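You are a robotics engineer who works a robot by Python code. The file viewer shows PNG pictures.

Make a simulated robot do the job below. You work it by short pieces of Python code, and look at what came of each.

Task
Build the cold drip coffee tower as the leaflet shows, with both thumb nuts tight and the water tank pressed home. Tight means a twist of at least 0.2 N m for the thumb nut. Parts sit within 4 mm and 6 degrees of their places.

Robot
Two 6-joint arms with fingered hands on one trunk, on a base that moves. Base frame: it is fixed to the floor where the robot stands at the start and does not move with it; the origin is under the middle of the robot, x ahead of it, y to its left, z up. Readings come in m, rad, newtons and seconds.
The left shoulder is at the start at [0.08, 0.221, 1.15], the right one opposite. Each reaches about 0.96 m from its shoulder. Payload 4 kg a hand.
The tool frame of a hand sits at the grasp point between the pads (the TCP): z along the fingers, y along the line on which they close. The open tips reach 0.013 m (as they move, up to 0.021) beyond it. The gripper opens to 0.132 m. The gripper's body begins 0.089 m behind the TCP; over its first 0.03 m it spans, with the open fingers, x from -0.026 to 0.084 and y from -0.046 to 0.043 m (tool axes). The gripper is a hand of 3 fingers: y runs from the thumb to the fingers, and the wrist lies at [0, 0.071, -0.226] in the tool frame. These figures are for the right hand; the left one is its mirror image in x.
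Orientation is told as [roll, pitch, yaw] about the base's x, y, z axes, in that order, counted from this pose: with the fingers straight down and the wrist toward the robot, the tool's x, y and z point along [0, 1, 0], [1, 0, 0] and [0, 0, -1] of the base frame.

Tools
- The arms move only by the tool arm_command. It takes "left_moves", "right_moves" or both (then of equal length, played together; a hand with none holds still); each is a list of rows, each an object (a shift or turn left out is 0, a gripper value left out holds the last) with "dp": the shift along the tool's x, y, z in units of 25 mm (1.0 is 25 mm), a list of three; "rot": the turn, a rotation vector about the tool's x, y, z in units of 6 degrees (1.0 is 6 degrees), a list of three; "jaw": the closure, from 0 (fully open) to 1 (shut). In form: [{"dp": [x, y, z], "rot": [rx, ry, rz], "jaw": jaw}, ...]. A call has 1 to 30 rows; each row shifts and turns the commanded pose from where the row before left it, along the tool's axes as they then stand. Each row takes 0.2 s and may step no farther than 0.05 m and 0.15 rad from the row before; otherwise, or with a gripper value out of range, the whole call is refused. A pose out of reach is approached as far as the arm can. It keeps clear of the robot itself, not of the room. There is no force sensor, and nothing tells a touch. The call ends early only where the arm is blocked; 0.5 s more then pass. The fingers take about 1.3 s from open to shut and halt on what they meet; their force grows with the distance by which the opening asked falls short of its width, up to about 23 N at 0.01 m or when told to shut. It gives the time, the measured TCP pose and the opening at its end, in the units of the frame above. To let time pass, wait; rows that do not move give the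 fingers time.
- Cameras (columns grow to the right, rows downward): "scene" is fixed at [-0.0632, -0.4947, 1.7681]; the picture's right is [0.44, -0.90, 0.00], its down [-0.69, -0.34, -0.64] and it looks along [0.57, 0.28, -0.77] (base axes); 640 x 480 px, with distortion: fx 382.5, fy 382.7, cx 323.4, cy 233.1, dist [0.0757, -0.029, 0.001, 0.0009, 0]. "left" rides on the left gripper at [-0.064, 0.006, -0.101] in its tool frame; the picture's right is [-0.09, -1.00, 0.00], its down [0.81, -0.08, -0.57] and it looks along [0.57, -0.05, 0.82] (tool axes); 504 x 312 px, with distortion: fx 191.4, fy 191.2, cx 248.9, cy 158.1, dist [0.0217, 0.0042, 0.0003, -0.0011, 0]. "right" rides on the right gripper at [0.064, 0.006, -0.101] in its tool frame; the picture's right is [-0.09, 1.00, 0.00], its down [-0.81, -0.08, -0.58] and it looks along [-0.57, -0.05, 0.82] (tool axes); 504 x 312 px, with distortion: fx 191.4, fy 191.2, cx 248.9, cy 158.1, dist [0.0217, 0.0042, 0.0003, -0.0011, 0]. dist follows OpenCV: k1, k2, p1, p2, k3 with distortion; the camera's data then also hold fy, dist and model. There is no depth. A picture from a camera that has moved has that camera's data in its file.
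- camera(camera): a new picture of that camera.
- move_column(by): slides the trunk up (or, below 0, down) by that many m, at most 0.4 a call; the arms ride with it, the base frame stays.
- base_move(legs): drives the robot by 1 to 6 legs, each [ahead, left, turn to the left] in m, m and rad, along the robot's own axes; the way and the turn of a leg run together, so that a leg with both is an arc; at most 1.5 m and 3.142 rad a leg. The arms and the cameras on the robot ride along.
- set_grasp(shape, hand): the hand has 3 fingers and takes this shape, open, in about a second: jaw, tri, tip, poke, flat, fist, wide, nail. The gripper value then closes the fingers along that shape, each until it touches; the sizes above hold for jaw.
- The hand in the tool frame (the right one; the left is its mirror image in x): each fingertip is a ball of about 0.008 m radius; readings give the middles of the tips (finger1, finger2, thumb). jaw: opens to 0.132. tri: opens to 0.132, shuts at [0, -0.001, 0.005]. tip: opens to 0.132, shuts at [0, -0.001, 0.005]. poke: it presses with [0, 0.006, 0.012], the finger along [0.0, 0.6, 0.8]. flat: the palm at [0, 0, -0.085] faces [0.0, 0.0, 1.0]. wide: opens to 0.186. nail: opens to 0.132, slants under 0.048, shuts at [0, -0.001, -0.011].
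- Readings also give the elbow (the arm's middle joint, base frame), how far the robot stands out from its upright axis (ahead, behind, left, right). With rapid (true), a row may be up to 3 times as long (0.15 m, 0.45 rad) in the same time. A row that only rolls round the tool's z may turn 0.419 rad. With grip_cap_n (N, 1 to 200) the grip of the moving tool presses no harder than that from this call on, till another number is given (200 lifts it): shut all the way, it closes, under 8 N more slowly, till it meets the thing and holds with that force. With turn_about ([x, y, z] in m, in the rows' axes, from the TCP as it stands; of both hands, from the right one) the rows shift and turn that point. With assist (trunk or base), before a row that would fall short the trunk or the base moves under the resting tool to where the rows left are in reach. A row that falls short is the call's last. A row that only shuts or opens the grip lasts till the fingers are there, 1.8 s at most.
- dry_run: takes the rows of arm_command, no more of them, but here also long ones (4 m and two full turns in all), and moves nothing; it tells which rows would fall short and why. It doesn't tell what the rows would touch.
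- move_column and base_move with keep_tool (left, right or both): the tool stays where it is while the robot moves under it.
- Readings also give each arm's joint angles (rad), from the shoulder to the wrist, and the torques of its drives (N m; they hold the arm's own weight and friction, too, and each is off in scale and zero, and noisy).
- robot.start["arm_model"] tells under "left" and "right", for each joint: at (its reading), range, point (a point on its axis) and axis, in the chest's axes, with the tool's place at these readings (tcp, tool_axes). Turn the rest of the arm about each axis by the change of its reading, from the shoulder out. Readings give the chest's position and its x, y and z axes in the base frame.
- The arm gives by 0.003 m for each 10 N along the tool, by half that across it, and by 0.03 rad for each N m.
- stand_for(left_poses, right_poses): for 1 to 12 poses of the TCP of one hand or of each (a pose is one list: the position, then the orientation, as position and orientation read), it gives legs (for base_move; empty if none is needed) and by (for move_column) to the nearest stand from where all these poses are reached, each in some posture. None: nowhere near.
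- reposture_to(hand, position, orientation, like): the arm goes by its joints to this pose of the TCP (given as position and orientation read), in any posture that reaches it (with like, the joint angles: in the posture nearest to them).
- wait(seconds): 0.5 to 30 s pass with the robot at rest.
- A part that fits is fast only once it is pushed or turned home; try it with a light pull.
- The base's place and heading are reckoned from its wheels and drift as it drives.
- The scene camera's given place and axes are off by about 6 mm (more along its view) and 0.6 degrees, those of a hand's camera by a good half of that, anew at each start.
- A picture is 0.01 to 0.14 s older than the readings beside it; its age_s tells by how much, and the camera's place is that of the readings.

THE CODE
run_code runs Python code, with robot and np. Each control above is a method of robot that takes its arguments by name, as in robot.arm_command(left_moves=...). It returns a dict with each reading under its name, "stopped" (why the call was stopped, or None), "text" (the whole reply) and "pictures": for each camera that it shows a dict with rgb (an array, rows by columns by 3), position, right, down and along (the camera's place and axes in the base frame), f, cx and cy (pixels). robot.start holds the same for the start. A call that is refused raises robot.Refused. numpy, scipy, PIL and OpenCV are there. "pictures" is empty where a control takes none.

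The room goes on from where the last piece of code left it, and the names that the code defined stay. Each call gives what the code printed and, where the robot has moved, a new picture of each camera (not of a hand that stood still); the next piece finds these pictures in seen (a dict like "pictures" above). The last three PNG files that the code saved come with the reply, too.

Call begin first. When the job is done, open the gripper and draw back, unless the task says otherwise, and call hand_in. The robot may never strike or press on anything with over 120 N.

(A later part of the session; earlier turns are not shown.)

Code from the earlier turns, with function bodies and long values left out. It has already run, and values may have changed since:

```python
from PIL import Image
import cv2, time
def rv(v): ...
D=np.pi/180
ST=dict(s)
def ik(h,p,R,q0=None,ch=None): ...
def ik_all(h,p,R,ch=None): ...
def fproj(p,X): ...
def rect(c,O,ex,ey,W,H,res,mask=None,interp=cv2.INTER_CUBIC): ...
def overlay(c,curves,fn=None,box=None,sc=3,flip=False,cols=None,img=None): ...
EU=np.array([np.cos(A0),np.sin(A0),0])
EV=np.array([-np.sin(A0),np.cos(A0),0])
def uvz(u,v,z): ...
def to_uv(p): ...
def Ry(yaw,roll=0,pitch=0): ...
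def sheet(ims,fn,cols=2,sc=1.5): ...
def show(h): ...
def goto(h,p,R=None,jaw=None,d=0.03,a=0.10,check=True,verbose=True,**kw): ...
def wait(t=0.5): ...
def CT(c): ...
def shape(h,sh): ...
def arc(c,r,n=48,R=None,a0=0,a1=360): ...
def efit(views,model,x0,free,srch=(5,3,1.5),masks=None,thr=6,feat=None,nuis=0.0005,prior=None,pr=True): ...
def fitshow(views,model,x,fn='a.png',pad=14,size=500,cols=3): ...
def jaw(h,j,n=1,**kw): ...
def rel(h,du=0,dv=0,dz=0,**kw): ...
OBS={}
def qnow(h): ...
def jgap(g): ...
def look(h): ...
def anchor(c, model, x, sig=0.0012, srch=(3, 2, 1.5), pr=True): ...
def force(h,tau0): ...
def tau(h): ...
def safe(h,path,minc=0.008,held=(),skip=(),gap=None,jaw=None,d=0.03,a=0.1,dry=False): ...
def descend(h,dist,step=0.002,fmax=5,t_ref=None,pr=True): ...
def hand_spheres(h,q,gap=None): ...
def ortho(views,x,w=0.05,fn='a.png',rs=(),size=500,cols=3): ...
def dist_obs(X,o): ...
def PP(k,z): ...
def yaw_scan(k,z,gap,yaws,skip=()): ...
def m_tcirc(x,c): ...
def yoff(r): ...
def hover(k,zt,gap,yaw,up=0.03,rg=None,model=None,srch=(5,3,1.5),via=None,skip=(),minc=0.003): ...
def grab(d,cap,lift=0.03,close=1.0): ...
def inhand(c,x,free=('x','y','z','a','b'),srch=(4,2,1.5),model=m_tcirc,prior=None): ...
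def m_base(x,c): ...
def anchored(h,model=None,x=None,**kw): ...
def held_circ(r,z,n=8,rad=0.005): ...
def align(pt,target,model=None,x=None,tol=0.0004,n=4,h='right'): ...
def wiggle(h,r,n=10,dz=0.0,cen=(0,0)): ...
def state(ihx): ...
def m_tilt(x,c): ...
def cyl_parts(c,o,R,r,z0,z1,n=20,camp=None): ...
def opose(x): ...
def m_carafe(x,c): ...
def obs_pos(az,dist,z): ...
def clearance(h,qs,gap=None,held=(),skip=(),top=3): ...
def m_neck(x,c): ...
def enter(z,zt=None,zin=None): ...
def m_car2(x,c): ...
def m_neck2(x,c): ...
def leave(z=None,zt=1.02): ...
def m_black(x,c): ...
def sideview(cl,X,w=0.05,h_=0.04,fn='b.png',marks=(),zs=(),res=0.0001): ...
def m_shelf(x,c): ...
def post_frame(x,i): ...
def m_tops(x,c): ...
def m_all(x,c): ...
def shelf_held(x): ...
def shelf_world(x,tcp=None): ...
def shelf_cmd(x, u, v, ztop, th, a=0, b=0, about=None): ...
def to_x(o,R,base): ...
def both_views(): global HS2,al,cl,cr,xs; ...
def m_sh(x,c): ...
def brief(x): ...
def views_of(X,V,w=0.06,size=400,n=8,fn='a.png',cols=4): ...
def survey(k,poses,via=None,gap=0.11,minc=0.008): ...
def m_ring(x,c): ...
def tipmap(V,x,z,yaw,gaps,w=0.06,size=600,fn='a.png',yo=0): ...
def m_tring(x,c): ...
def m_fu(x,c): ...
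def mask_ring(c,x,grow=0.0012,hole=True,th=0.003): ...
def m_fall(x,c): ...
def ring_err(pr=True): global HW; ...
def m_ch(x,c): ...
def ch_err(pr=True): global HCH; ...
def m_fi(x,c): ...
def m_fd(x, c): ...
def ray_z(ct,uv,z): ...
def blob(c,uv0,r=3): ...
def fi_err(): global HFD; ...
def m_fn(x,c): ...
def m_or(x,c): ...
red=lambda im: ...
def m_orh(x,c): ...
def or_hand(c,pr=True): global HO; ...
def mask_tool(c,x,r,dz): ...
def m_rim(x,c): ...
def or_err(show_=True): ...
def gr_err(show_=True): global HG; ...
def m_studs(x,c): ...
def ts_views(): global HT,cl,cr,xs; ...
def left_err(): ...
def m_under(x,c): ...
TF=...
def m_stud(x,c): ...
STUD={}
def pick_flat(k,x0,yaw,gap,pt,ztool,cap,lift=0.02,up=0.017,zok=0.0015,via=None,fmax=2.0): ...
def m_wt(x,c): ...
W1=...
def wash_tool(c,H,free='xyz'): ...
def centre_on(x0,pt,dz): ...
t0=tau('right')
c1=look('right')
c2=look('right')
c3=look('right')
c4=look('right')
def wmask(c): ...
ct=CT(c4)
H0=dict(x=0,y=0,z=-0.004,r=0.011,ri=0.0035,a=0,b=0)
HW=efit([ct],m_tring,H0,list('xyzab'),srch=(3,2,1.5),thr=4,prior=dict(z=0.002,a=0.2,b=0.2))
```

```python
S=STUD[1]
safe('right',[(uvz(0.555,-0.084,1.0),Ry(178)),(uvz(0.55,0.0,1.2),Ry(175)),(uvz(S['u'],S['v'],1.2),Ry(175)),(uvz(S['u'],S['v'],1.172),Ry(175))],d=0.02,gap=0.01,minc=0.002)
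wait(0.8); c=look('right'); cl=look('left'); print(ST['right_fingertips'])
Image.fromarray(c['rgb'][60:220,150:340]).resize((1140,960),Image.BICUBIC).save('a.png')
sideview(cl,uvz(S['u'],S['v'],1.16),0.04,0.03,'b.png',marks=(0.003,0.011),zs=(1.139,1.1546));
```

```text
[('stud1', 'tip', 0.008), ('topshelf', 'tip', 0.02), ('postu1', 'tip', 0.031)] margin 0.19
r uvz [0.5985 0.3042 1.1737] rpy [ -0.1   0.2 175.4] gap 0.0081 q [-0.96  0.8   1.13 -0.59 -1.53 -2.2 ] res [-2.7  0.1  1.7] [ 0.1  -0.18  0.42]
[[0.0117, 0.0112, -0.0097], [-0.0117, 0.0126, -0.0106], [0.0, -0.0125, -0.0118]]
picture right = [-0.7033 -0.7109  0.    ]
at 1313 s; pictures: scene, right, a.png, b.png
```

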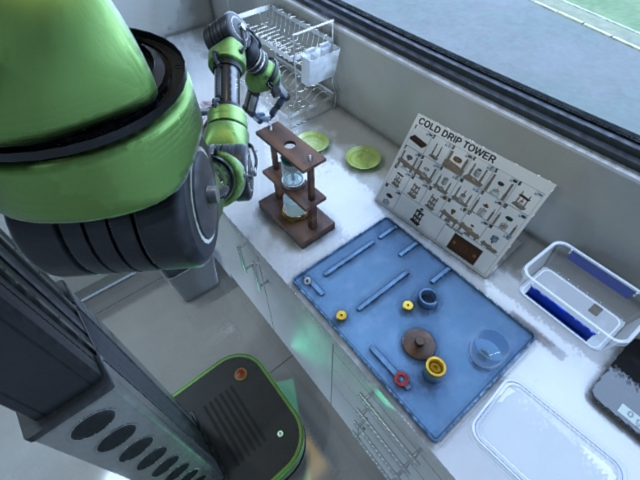

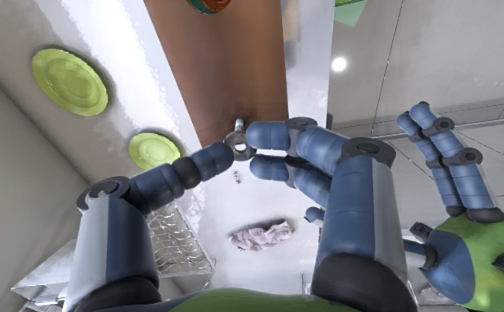

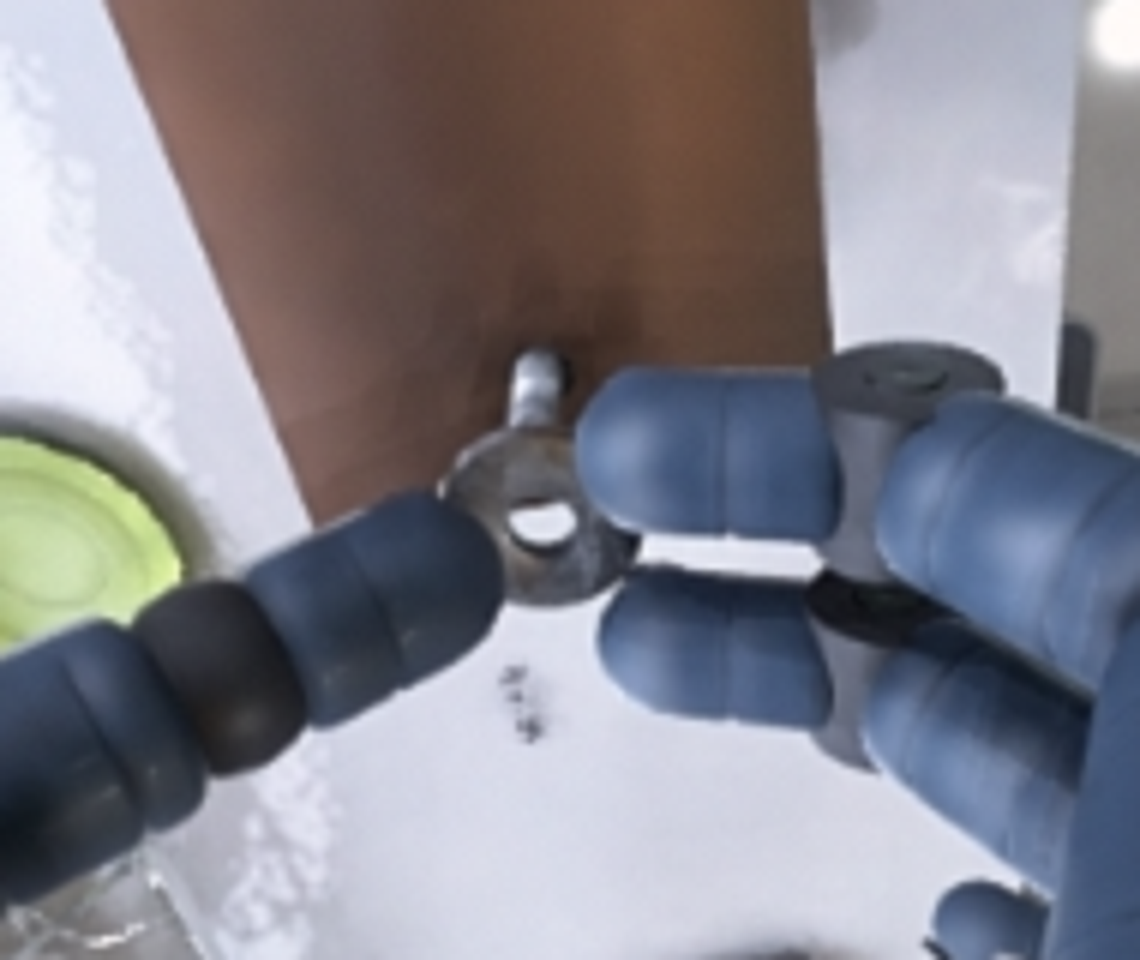

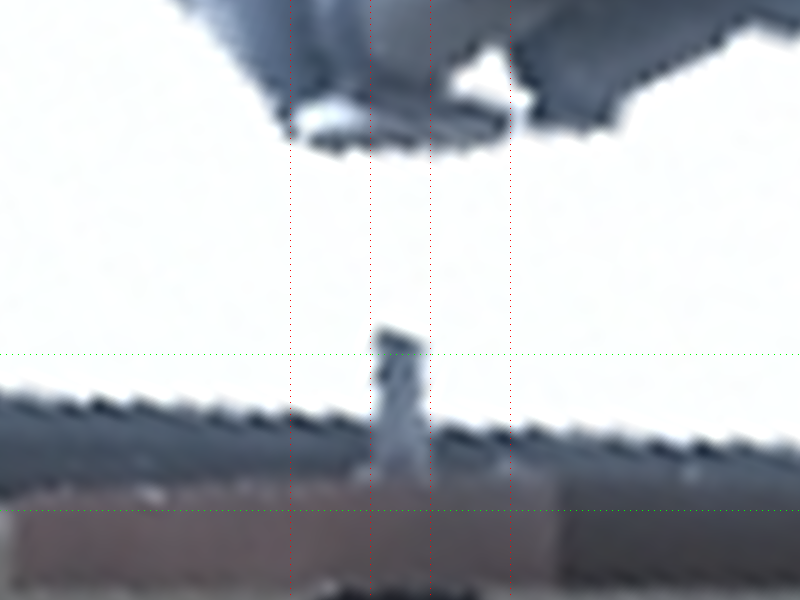

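```python
def held_w(c,H,show_=True):
    ct=CT(c); ct['mask']=wmask(c)
    H=efit([ct],m_tring,H,list('xy'),srch=(3,2,1.5),thr=4)
    if show_: fitshow([ct],m_tring,H,'c.png',pad=20,size=600)
    return H
def stud_err(c,S,H,pr=True):
    # stud seen in the hand camera, height taken from the anchored shelf
    a=anchor(c,m_sh,TF); o=a['position']-c['position']; p=c['tcp'][0]+o; R=c['tcp'][1]
    w=p+R@np.array([H['x'],H['y'],H['z']]); e=to_uv(uvz(S['u'],S['v'],S['z'])-w)*1e3
    if pr: print('stud - washer top',e.round(1))
    return a,e
HW['z']=-0.0035; HW['b']=0;HW['a']=0
HW=held_w(c,HW); a,e=stud_err(c,S,HW)
P=[l[0] for l in m_stud(S,a)]+[arc(uvz(S['u'],S['v'],1.139),0.004,16)[0]]
overlay(a,P,'a.png',(205,100,275,170),12);
```

```text
{'x': 0.0009, 'y': -0.0002} n [58] mad [0.34]
anchor right [-0.6 -0.3  0.3]
stud - washer top [  2.  -0. -23.]
at 1313 s; pictures: c.png, a.png
```

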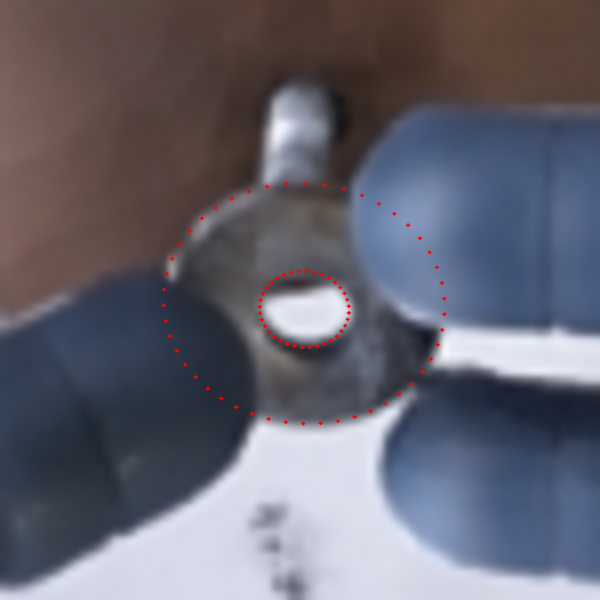

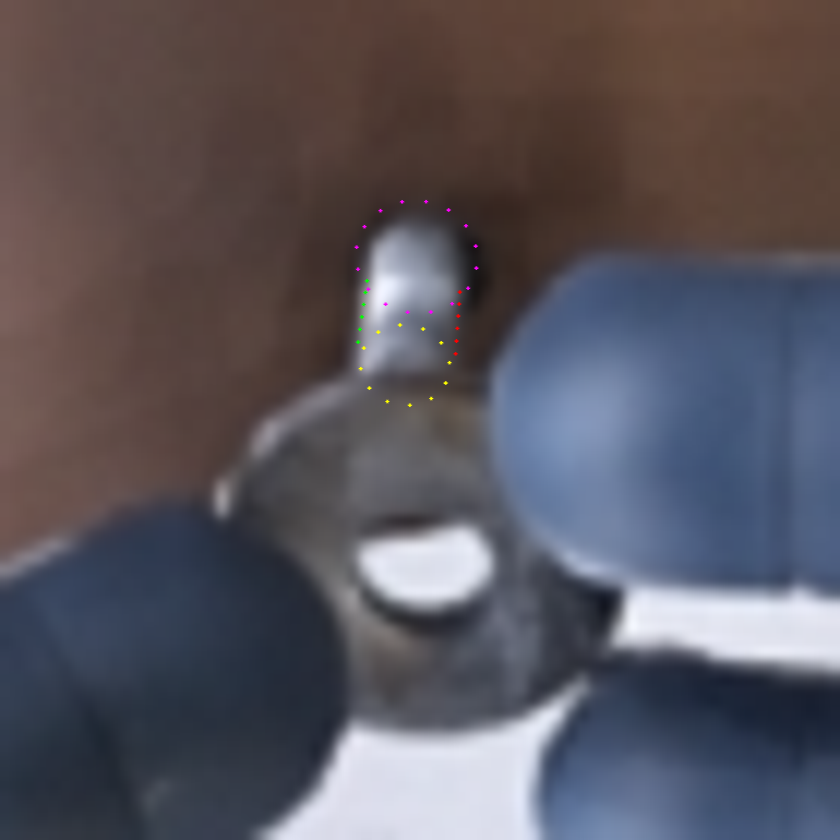

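```python
HW.update(x=0.0004,y=-0.0005)
def both(S,H,z=None):
    wait(0.6); c=look('right'); cl=look('left'); a,e=stud_err(c,S,H)
    P=[l[0] for l in m_stud(S,a)]
    ct=CT(c); Pw=[l[0] for l in m_tring(H,ct)]
    i1=overlay(a,[P[2]],None,(215,120,265,170),14); i2=overlay(c,[],None,(215,120,265,170),14)
    Image.fromarray(np.hstack([i1,i2])).save('a.png')
    sideview(cl,uvz(S['u'],S['v'],z or 1.155),0.025,0.02,'b.png',marks=(0.003,0.011),res=0.00006)
    return c,cl,e
rel('right',0.0008,-0.0008,-0.014,d=0.005,verbose=False); c,cl,e=both(S,HW); show('right')
```

```text
anchor right [-0.6 -0.9 -0.7]
stud - washer top [-0.4  0.2 -8.9]
picture right = [-0.7033 -0.7109  0.    ]
r uvz [0.6001 0.3033 1.1595] rpy [ -0.2   0.2 175.4] gap 0.0075 q [-0.96  0.79  1.11 -0.59 -1.5  -2.18] res [-0.8 -0.   0.8] [ 0.17 -0.12  0.25]
at 1314 s; pictures: scene, right, a.png, b.png
```

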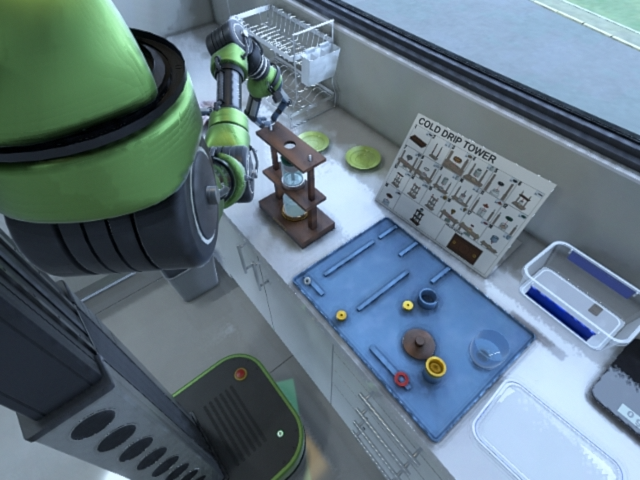

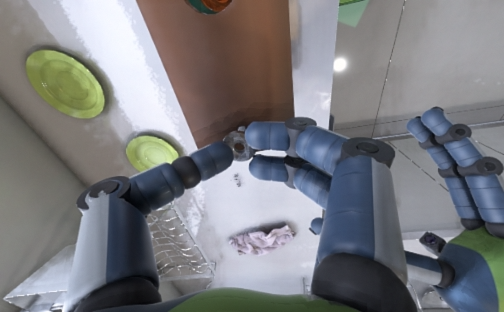

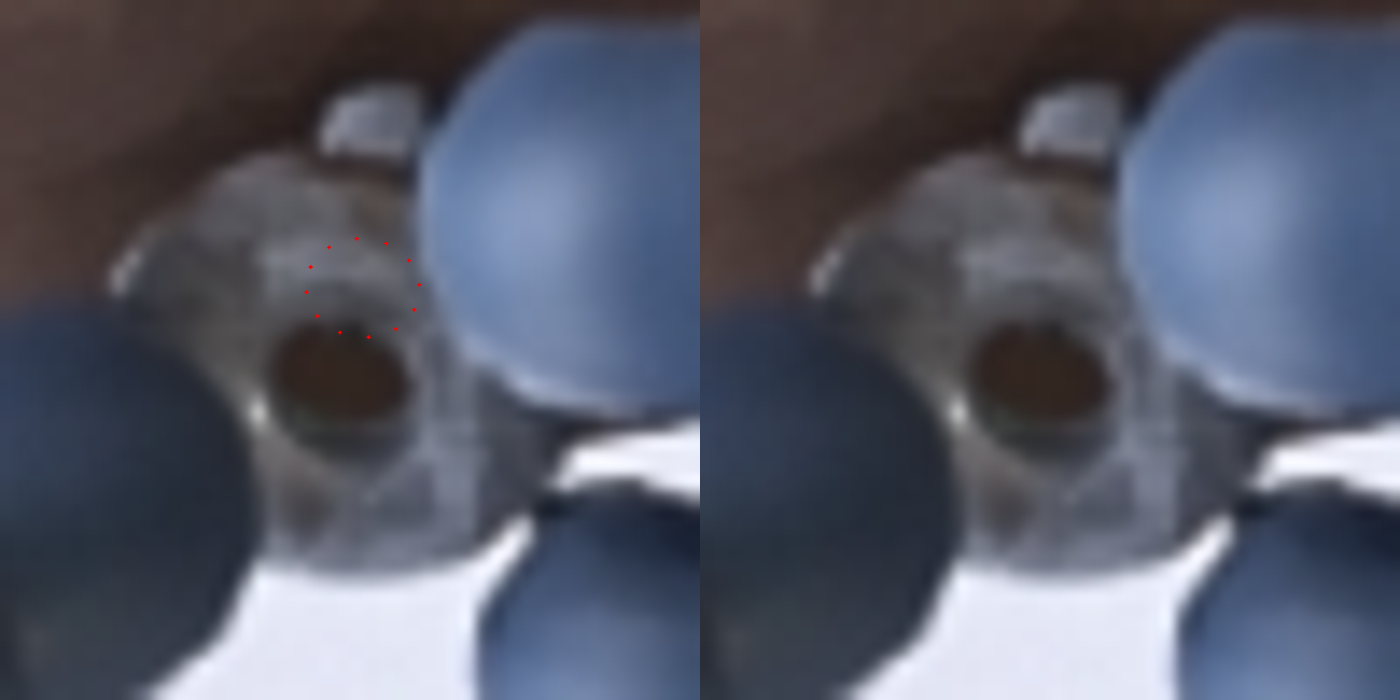

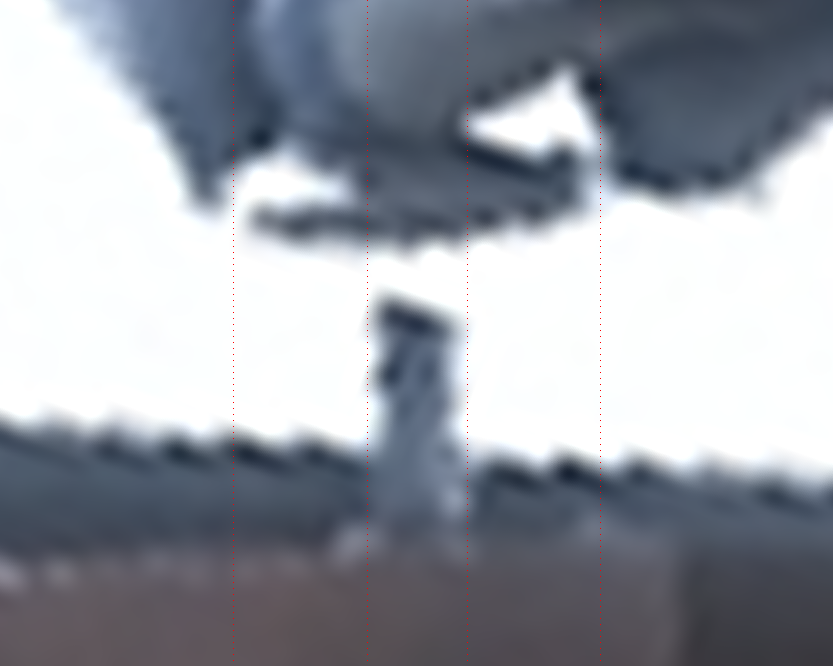

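```python
t0=tau('right'); descend('right',0.004,0.002,3,t0); c,cl,e=both(S,HW)
```

```text
down 2.0 z 1.1578 F [-0.3  0.3  0.4] res [-1.6 -0.2  1.1]
down 4.0 z 1.156 F [-0.4  0.1  0.3] res [-2.  -0.4  1.3]
anchor right [-0.9 -1.   0. ]
stud - washer top [ 0.4  0.9 -4.6]
picture right = [-0.7033 -0.7109  0.    ]
at 1318 s; pictures: scene, right, a.png, b.png
```

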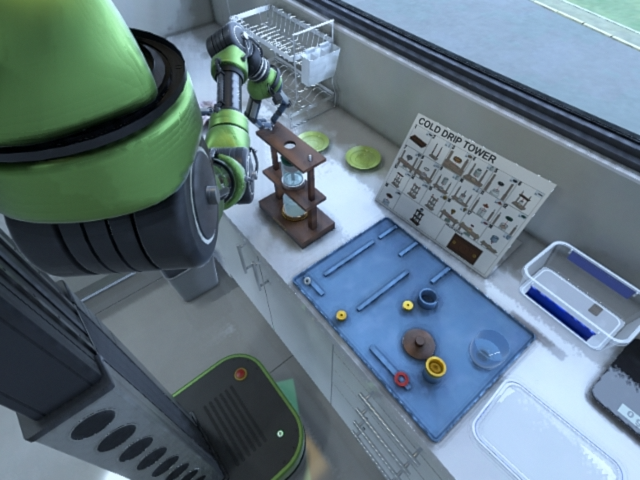

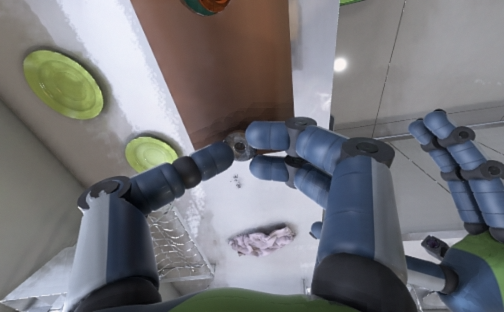

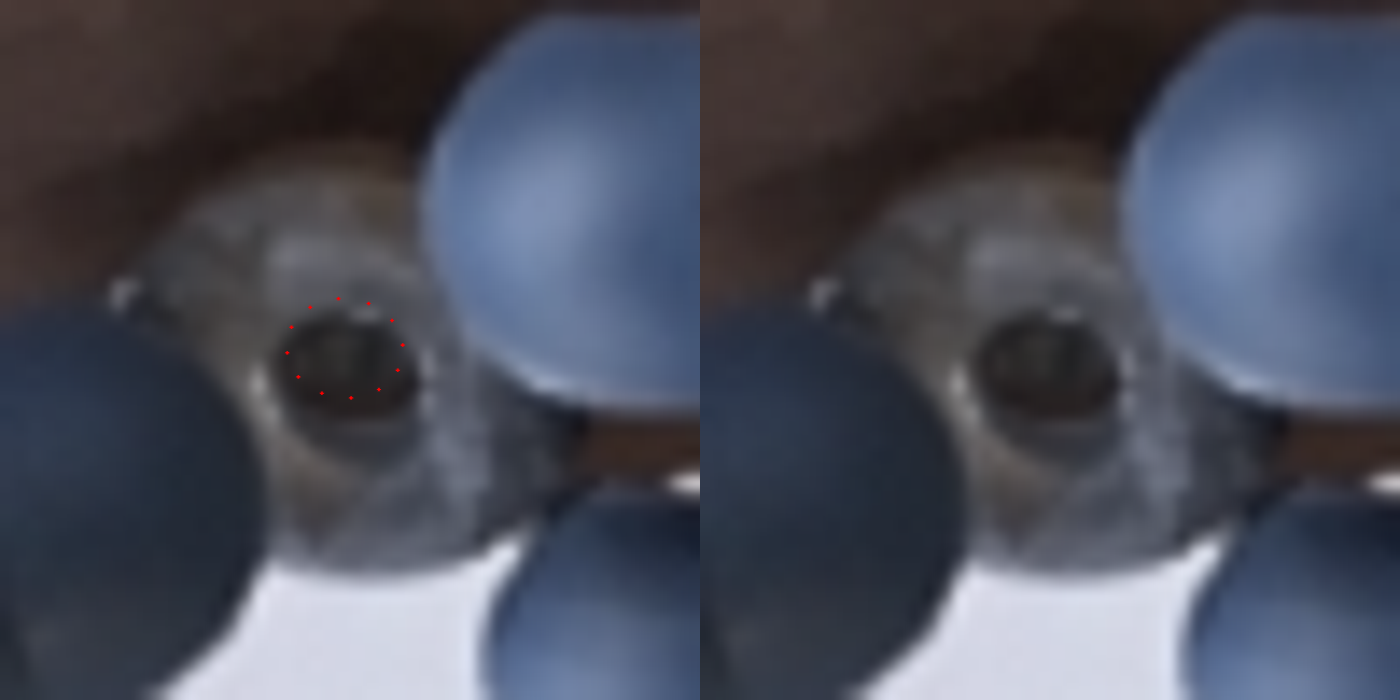

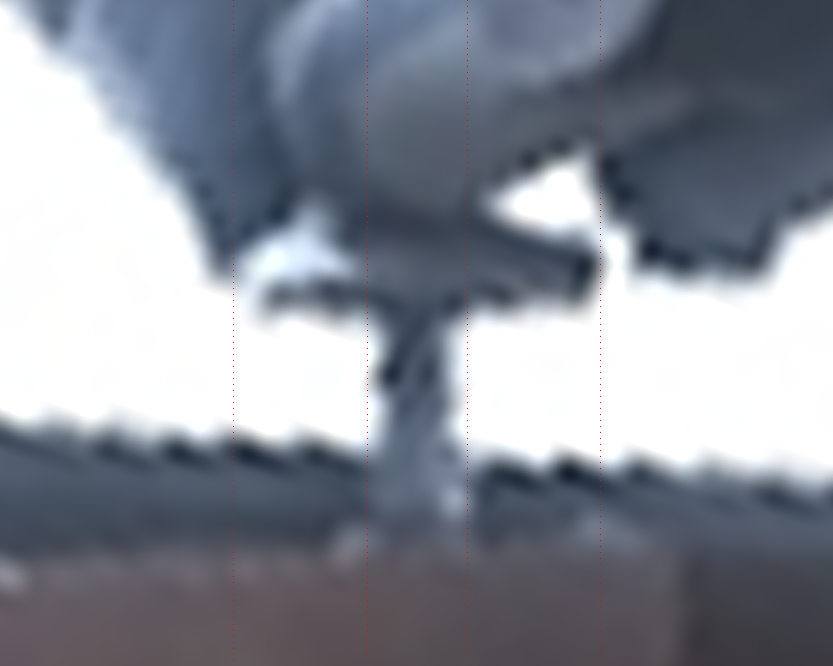

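```python
rel('right',0.0005,0.0007,0,verbose=False); descend('right',0.006,0.0015,2.5,t0); c,cl,e=both(S,HW); print(ST['right_fingertips'])
```

```text
down 1.5 z 1.1534 F [-0.3  0.1  0.6] res [-0.9 -0.4  0.2]
down 3.0 z 1.1532 F [-0.6  0.1  0.9] res [-0.6 -0.2  1.5]
down 4.5 z 1.1516 F [-0.8 -0.   1.7] res [-0.8 -0.6  1.4]
down 6.0 z 1.1509 F [-0.2  0.4  0.5] res [-0.6  0.1  2.2]
anchor right [-0.2 -0.3  0.4]
stud - washer top [-0.7  0.2  0.5]
picture right = [-0.7033 -0.7109  0.    ]
[[0.0119, 0.0125, -0.0109], [-0.0117, 0.0122, -0.0095], [0.0, -0.0125, -0.0118]]
at 1323 s; pictures: scene, right, a.png, b.png
```

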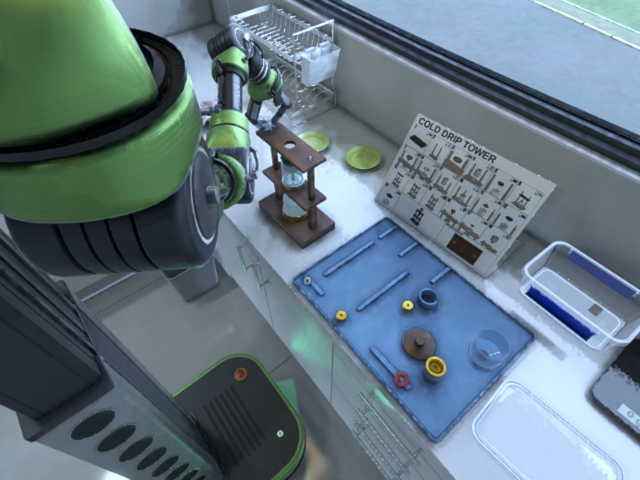

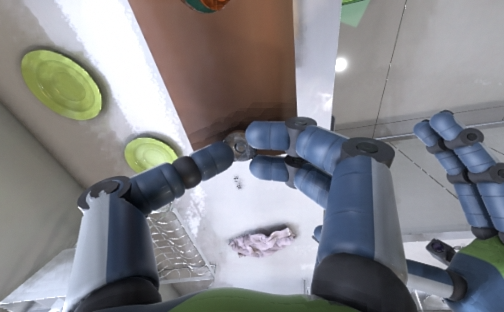

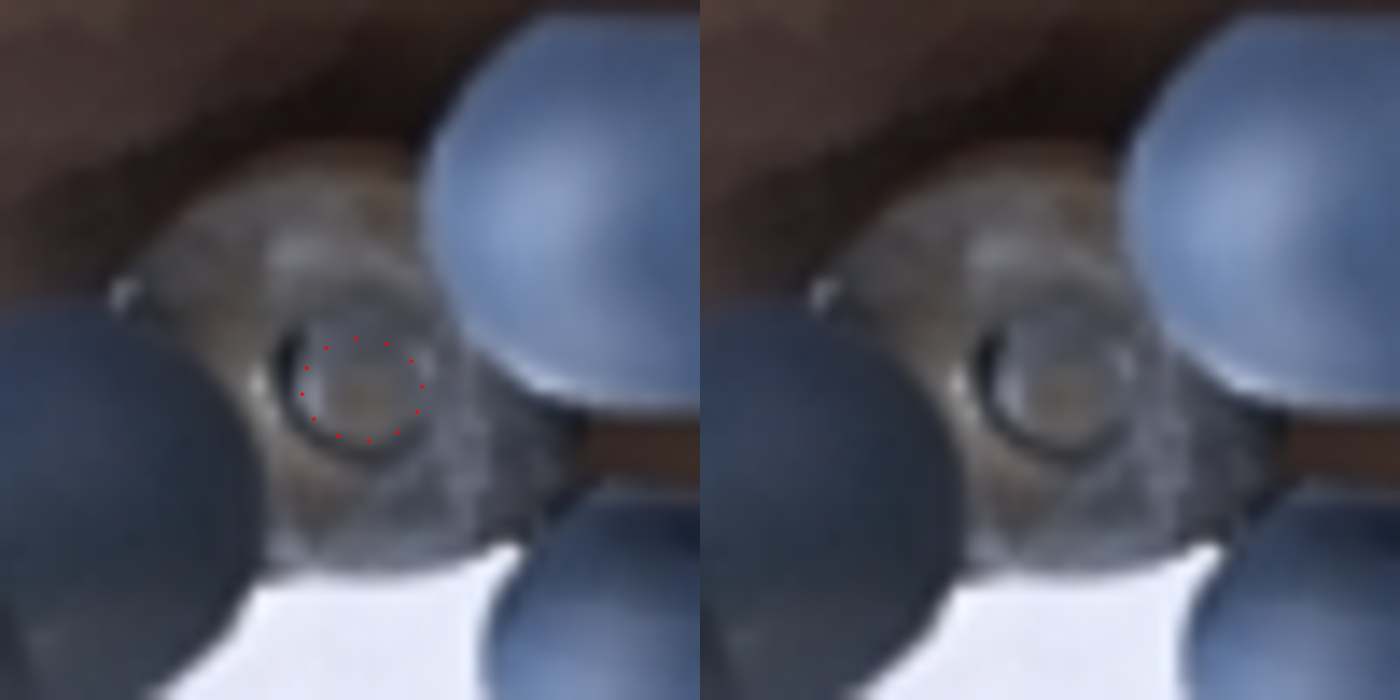

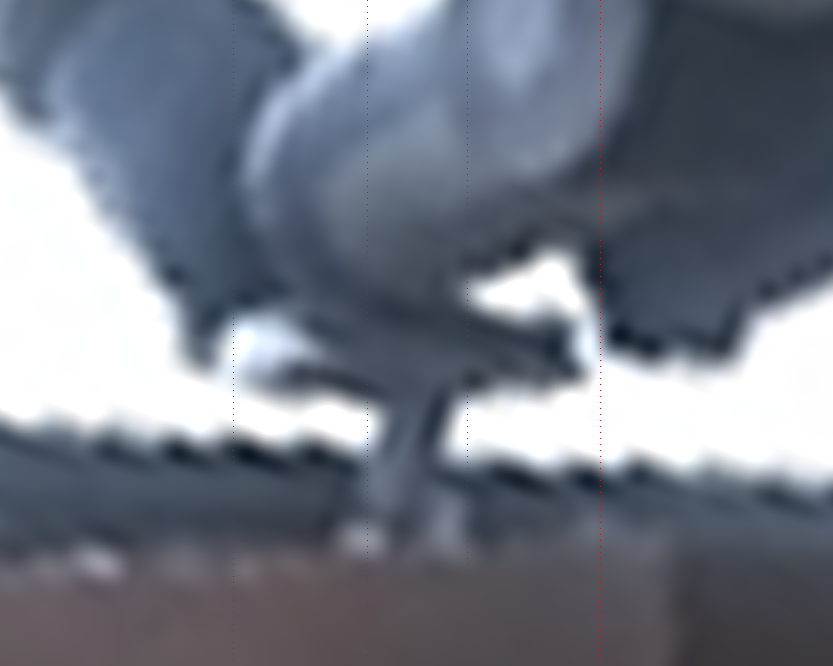

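```python
rel('right',-0.0003,0,0,verbose=False); ok=descend('right',0.010,0.002,3,t0); c1=look('right')
jaw('right',jgap(0.03),3); wait(0.5); c2=look('right'); rel('right',0,0,0.03,d=0.01); wait(0.6); c3=look('right'); cl=look('left')
sheet([c['rgb'][95:195,185:305] for c in(c1,c2,c3)],'a.png',3,5)
sideview(cl,uvz(S['u'],S['v'],1.15),0.025,0.02,'b.png',marks=(0.003,0.011),res=0.00006);
```

```text
down 2.0 z 1.1492 F [-0.4  0.1  0.6] res [-0.4 -1.   2.5]
down 4.0 z 1.1457 F [-0.6 -0.1  0.4] res [-0.5 -0.6  1. ]
down 6.0 z 1.1438 F [-0.7 -0.1  0.8] res [-2.3 -0.   1.1]
down 8.0 z 1.1415 F [-0.6 -0.2  1. ] res [-1.3 -0.1  0.8]
down 10.0 z 1.1393 F [-0.3  0.4  1. ] res [-1.9  1.3  0.6]
gap 0.0296 [[0.0115, 0.0223, -0.0098], [-0.0119, 0.0227, -0.0111], [0.0005, -0.0242, -0.0124]]
r uvz [0.5995 0.3042 1.1699] rpy [ -0.2   0.2 175.4] gap 0.0296 q [-0.96  0.8   1.12 -0.59 -1.52 -2.19] res [-1.6  0.2  1.2] [ 0.17 -0.18  0.25]
picture right = [-0.7033 -0.7109  0.    ]
at 1334 s; pictures: scene, right, a.png, b.png
```

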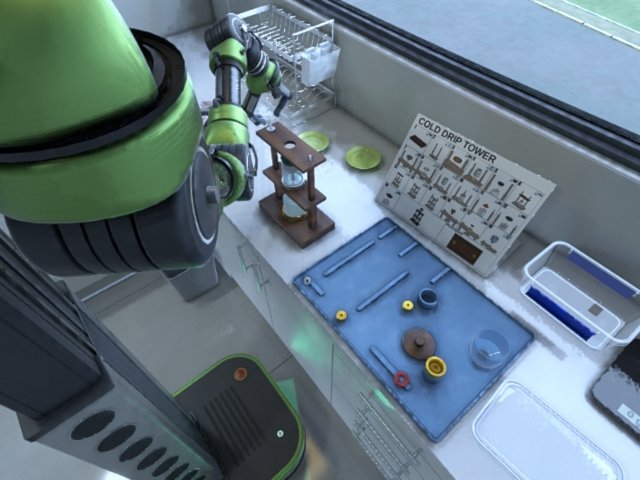

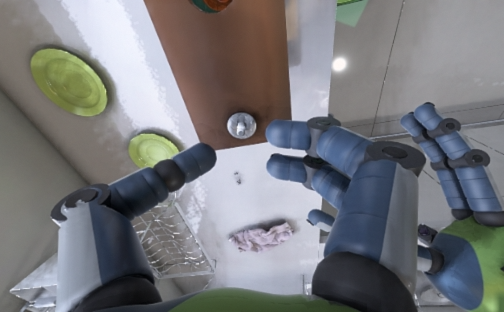

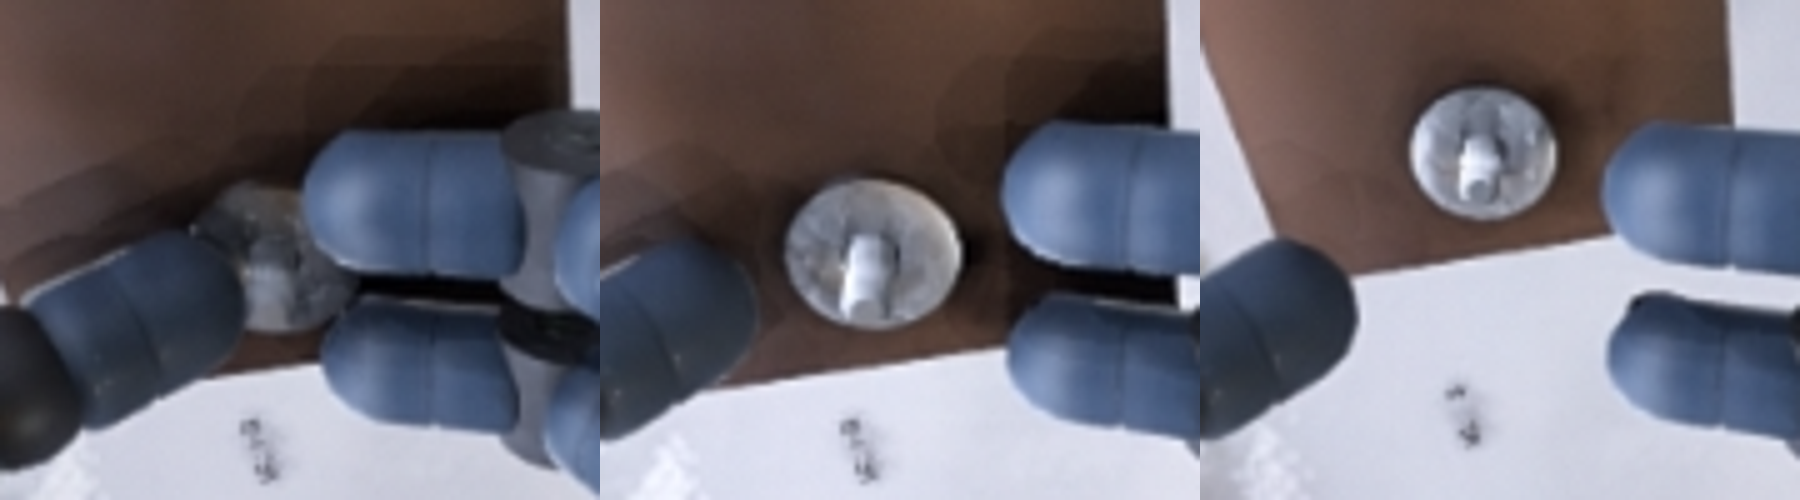

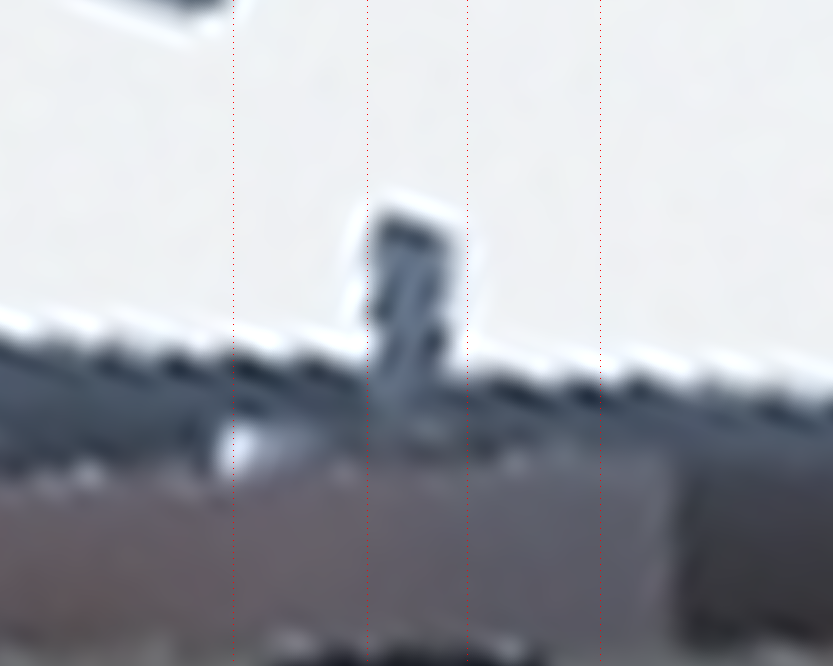

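```python
safe('right',[(uvz(S['u'],S['v'],1.2),Ry(175)),(uvz(0.55,0.0,1.2),Ry(175)),(uvz(0.50,-0.02,1.0),Ry(178))],d=0.03,gap=0.03,minc=0.002)
shape('right','jaw')
V=[]
for (u,v,z,yaw) in [(0.477,0.0,0.90,180),(0.477,0.0,0.90,150),(0.485,0.0,0.90,120)]:
    safe('right',[(uvz(u,v,z),Ry(yaw))],jaw=jgap(0.07),gap=0.07,minc=0.004); wait(0.6); V.append(look('right'))
X=uvz(0.477,0.001,0.8616)
ims=[]
for c in V:
    uv,z=fproj(c,X); ims.append(overlay(c,[],None,(uv[0]-45,uv[1]-45,uv[0]+45,uv[1]+45),6))
sheet(ims,'a.png',3,1)
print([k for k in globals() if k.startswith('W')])
```

```text
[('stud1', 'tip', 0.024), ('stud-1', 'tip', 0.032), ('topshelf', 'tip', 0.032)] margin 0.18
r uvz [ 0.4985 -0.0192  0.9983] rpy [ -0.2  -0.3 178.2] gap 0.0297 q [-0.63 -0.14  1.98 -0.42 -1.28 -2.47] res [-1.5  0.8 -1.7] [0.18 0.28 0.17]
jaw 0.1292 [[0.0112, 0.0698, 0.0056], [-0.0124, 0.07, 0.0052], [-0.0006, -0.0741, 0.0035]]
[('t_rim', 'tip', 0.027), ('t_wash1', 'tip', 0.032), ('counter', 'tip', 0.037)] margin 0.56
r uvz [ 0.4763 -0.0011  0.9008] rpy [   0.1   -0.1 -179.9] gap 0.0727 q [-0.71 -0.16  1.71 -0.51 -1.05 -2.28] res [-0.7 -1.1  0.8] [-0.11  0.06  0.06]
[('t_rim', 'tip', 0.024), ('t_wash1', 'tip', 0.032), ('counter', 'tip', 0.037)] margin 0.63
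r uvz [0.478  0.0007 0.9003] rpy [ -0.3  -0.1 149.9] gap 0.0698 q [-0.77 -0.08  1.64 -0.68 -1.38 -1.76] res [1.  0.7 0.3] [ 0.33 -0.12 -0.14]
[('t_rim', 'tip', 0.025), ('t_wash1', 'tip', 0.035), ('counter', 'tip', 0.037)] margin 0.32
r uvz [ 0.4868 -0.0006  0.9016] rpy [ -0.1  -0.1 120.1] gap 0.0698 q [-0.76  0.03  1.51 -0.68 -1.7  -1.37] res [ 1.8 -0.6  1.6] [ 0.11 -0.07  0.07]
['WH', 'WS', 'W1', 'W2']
at 1347 s; pictures: scene, right, a.png
```

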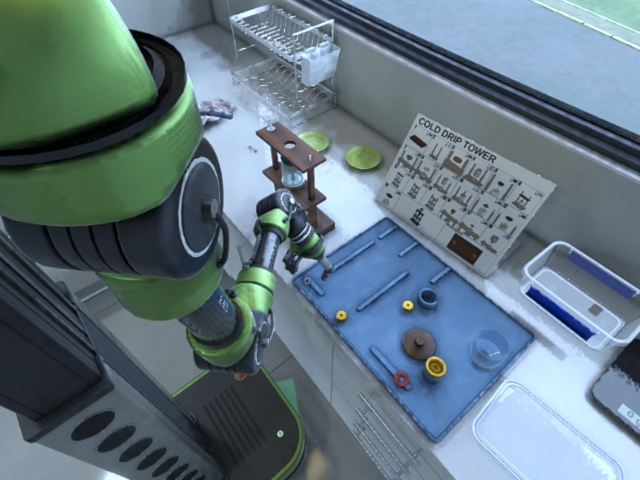

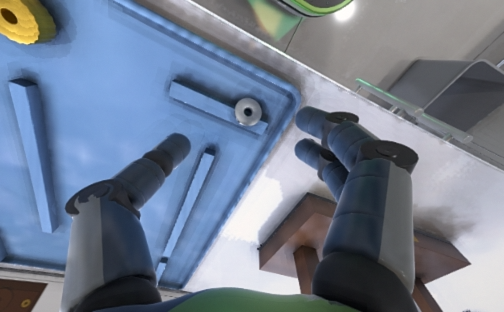

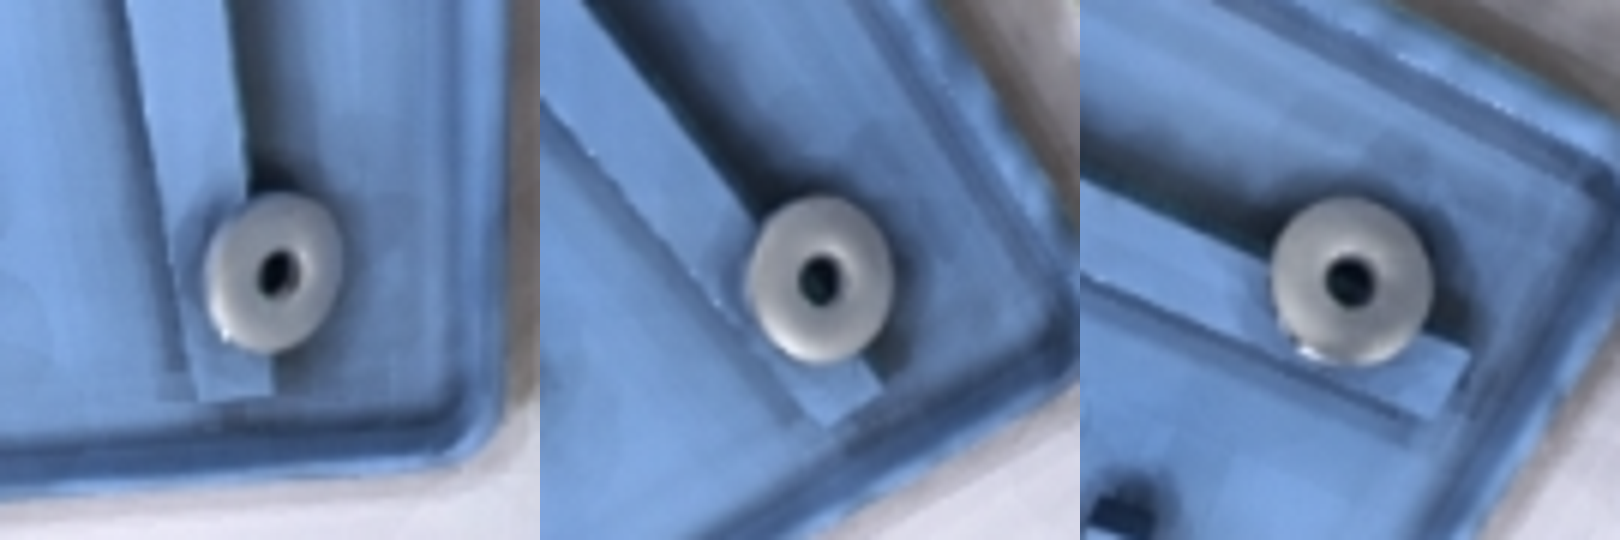

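```python
print(brief(W1))
x0=dict(u=0.477,v=0.001,z=0.8616,a=0.0,b=-0.68,r=0.011,ri=0.0035)
W1=efit(V,m_ring,x0,list('uvzab'),srch=(4,2,1.5),thr=4); fitshow(V,m_ring,W1,'a.png',pad=20)
ims=[]
for c in V:
    im=rect(c,uvz(0.477+0.04,0.001+0.04,0.860),-EV,-EU,640,640,0.08/640)[0].copy()
    for k in range(0,640,80): im[k,::4]=[255,0,0]; im[::4,k]=[255,0,0]
    ims.append(im)
sheet(ims,'b.png',3,1)
```

```text
{'u': 0.4773, 'v': 0.0009, 'z': 0.8616, 'a': 0.0354, 'b': -0.6833}
{'u': 0.4772, 'v': 0.0016, 'z': 0.861, 'a': 0.0004, 'b': -0.6564} n [82, 84, 84] mad [0.12, 0.13, 0.13]
at 1347 s; pictures: a.png, b.png
```

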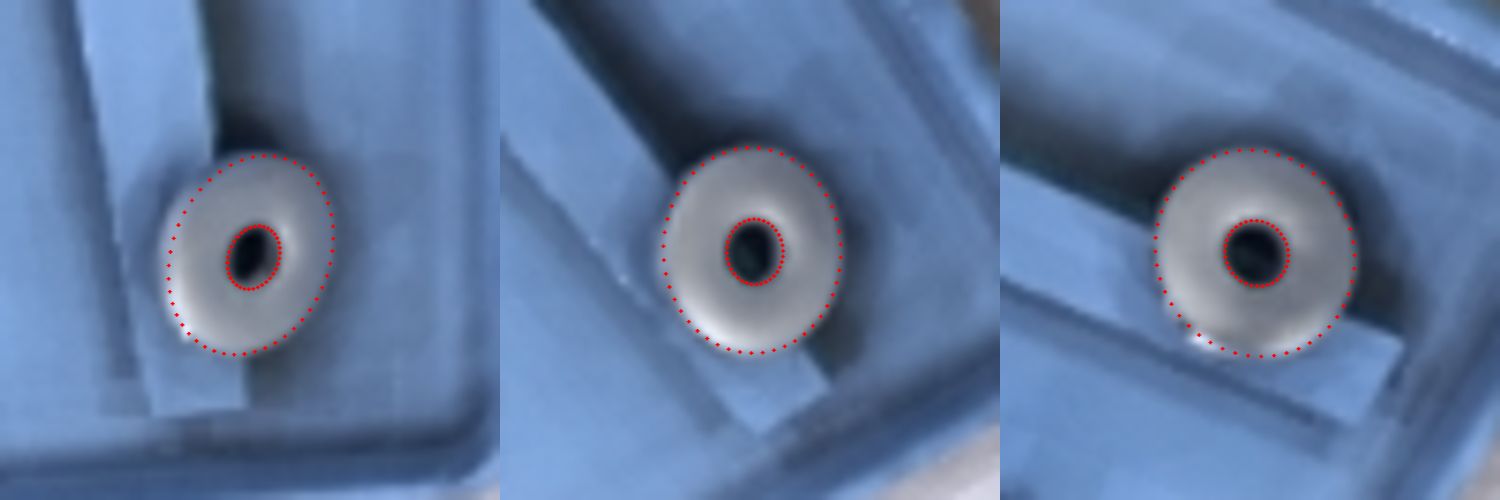

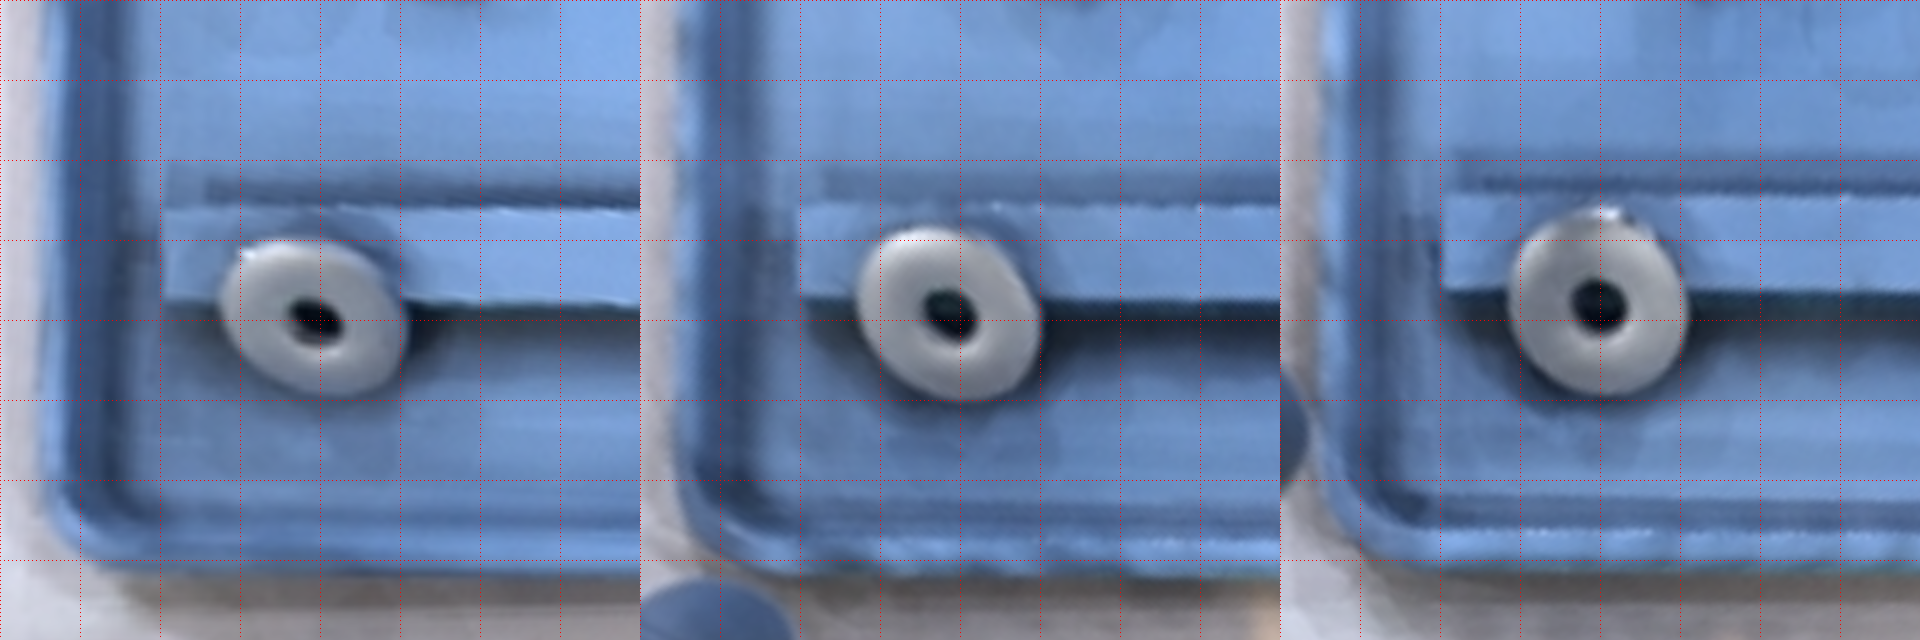

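```python
Rt=Ry(180)@rv([10*D,0,0]); print(to_uv(Rt[:,1]),to_uv(Rt[:,2]))
if Rt[2,1]>0: Rt=Ry(180)@rv([-10*D,0,0])
print(to_uv(Rt[:,1]),to_uv(Rt[:,2]))
pf=uvz(0.4625,W1['v'],0.8635)   # finger ball centres, middle
ptcp=pf-Rt@np.array([0,0.0175,0.005]); print(to_uv(ptcp), 'thumb',to_uv(ptcp+Rt@np.array([0,-0.0195,0.004])))
safe('right',[(ptcp+[0,0,0.035],Rt)],minc=0.002,gap=0.07); jaw('right',jgap(0.021),3,grip_cap_n=4)
goto('right',ptcp+[0,0,0.016],Rt,d=0.008); wait(0.6); c=look('right')
def tips_world(c):
    p,R=c['tcp']; return np.array([to_uv(p+R@np.array(t)) for t in ST['right_fingertips']])
x2=efit([c],m_ring,W1,list('uv'),srch=(3,2,1.5),thr=4); fitshow([c],m_ring,x2,'a.png',pad=30,size=700); print(tips_world(c))
```

```text
[-0.9848  0.     -0.1736] [ 0.1736 -0.     -0.9848]
[-0.9848  0.     -0.1736] [ 0.1736 -0.     -0.9848]
[0.4789 0.0016 0.8715] thumb [0.4988 0.0016 0.8709]
[('t_rim', 'tip', 0.024), ('counter', 'tip', 0.036), ('t_wash1', 'tip', 0.037)] margin 0.38
r uvz [0.4753 0.0013 0.9066] rpy [   0.1   10.3 -179.9] gap 0.0698 q [-0.8  -0.23  1.74 -0.74 -0.96 -2.08] res [-3.5 -0.2  0.1] [-0.11 -0.31  0.1 ]
gap 0.0227 [[0.0123, 0.0191, 0.0054], [-0.0121, 0.0184, 0.0052], [0.0, -0.0188, 0.0042]]
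r uvz [0.4782 0.0001 0.8873] rpy [   0.2   10.1 -180. ] gap 0.0227 q [-0.8  -0.21  1.67 -0.77 -0.93 -2.03] res [-0.7 -1.4 -0.2] [-0.17 -0.08 -0.03]
{'u': 0.477, 'v': 0.0002} n [50] mad [0.13]
[[ 0.4612 -0.0115  0.8793]
 [ 0.4619  0.0129  0.8795]
 [ 0.4983  0.0007  0.8871]]
at 1354 s; pictures: scene, right, a.png
```

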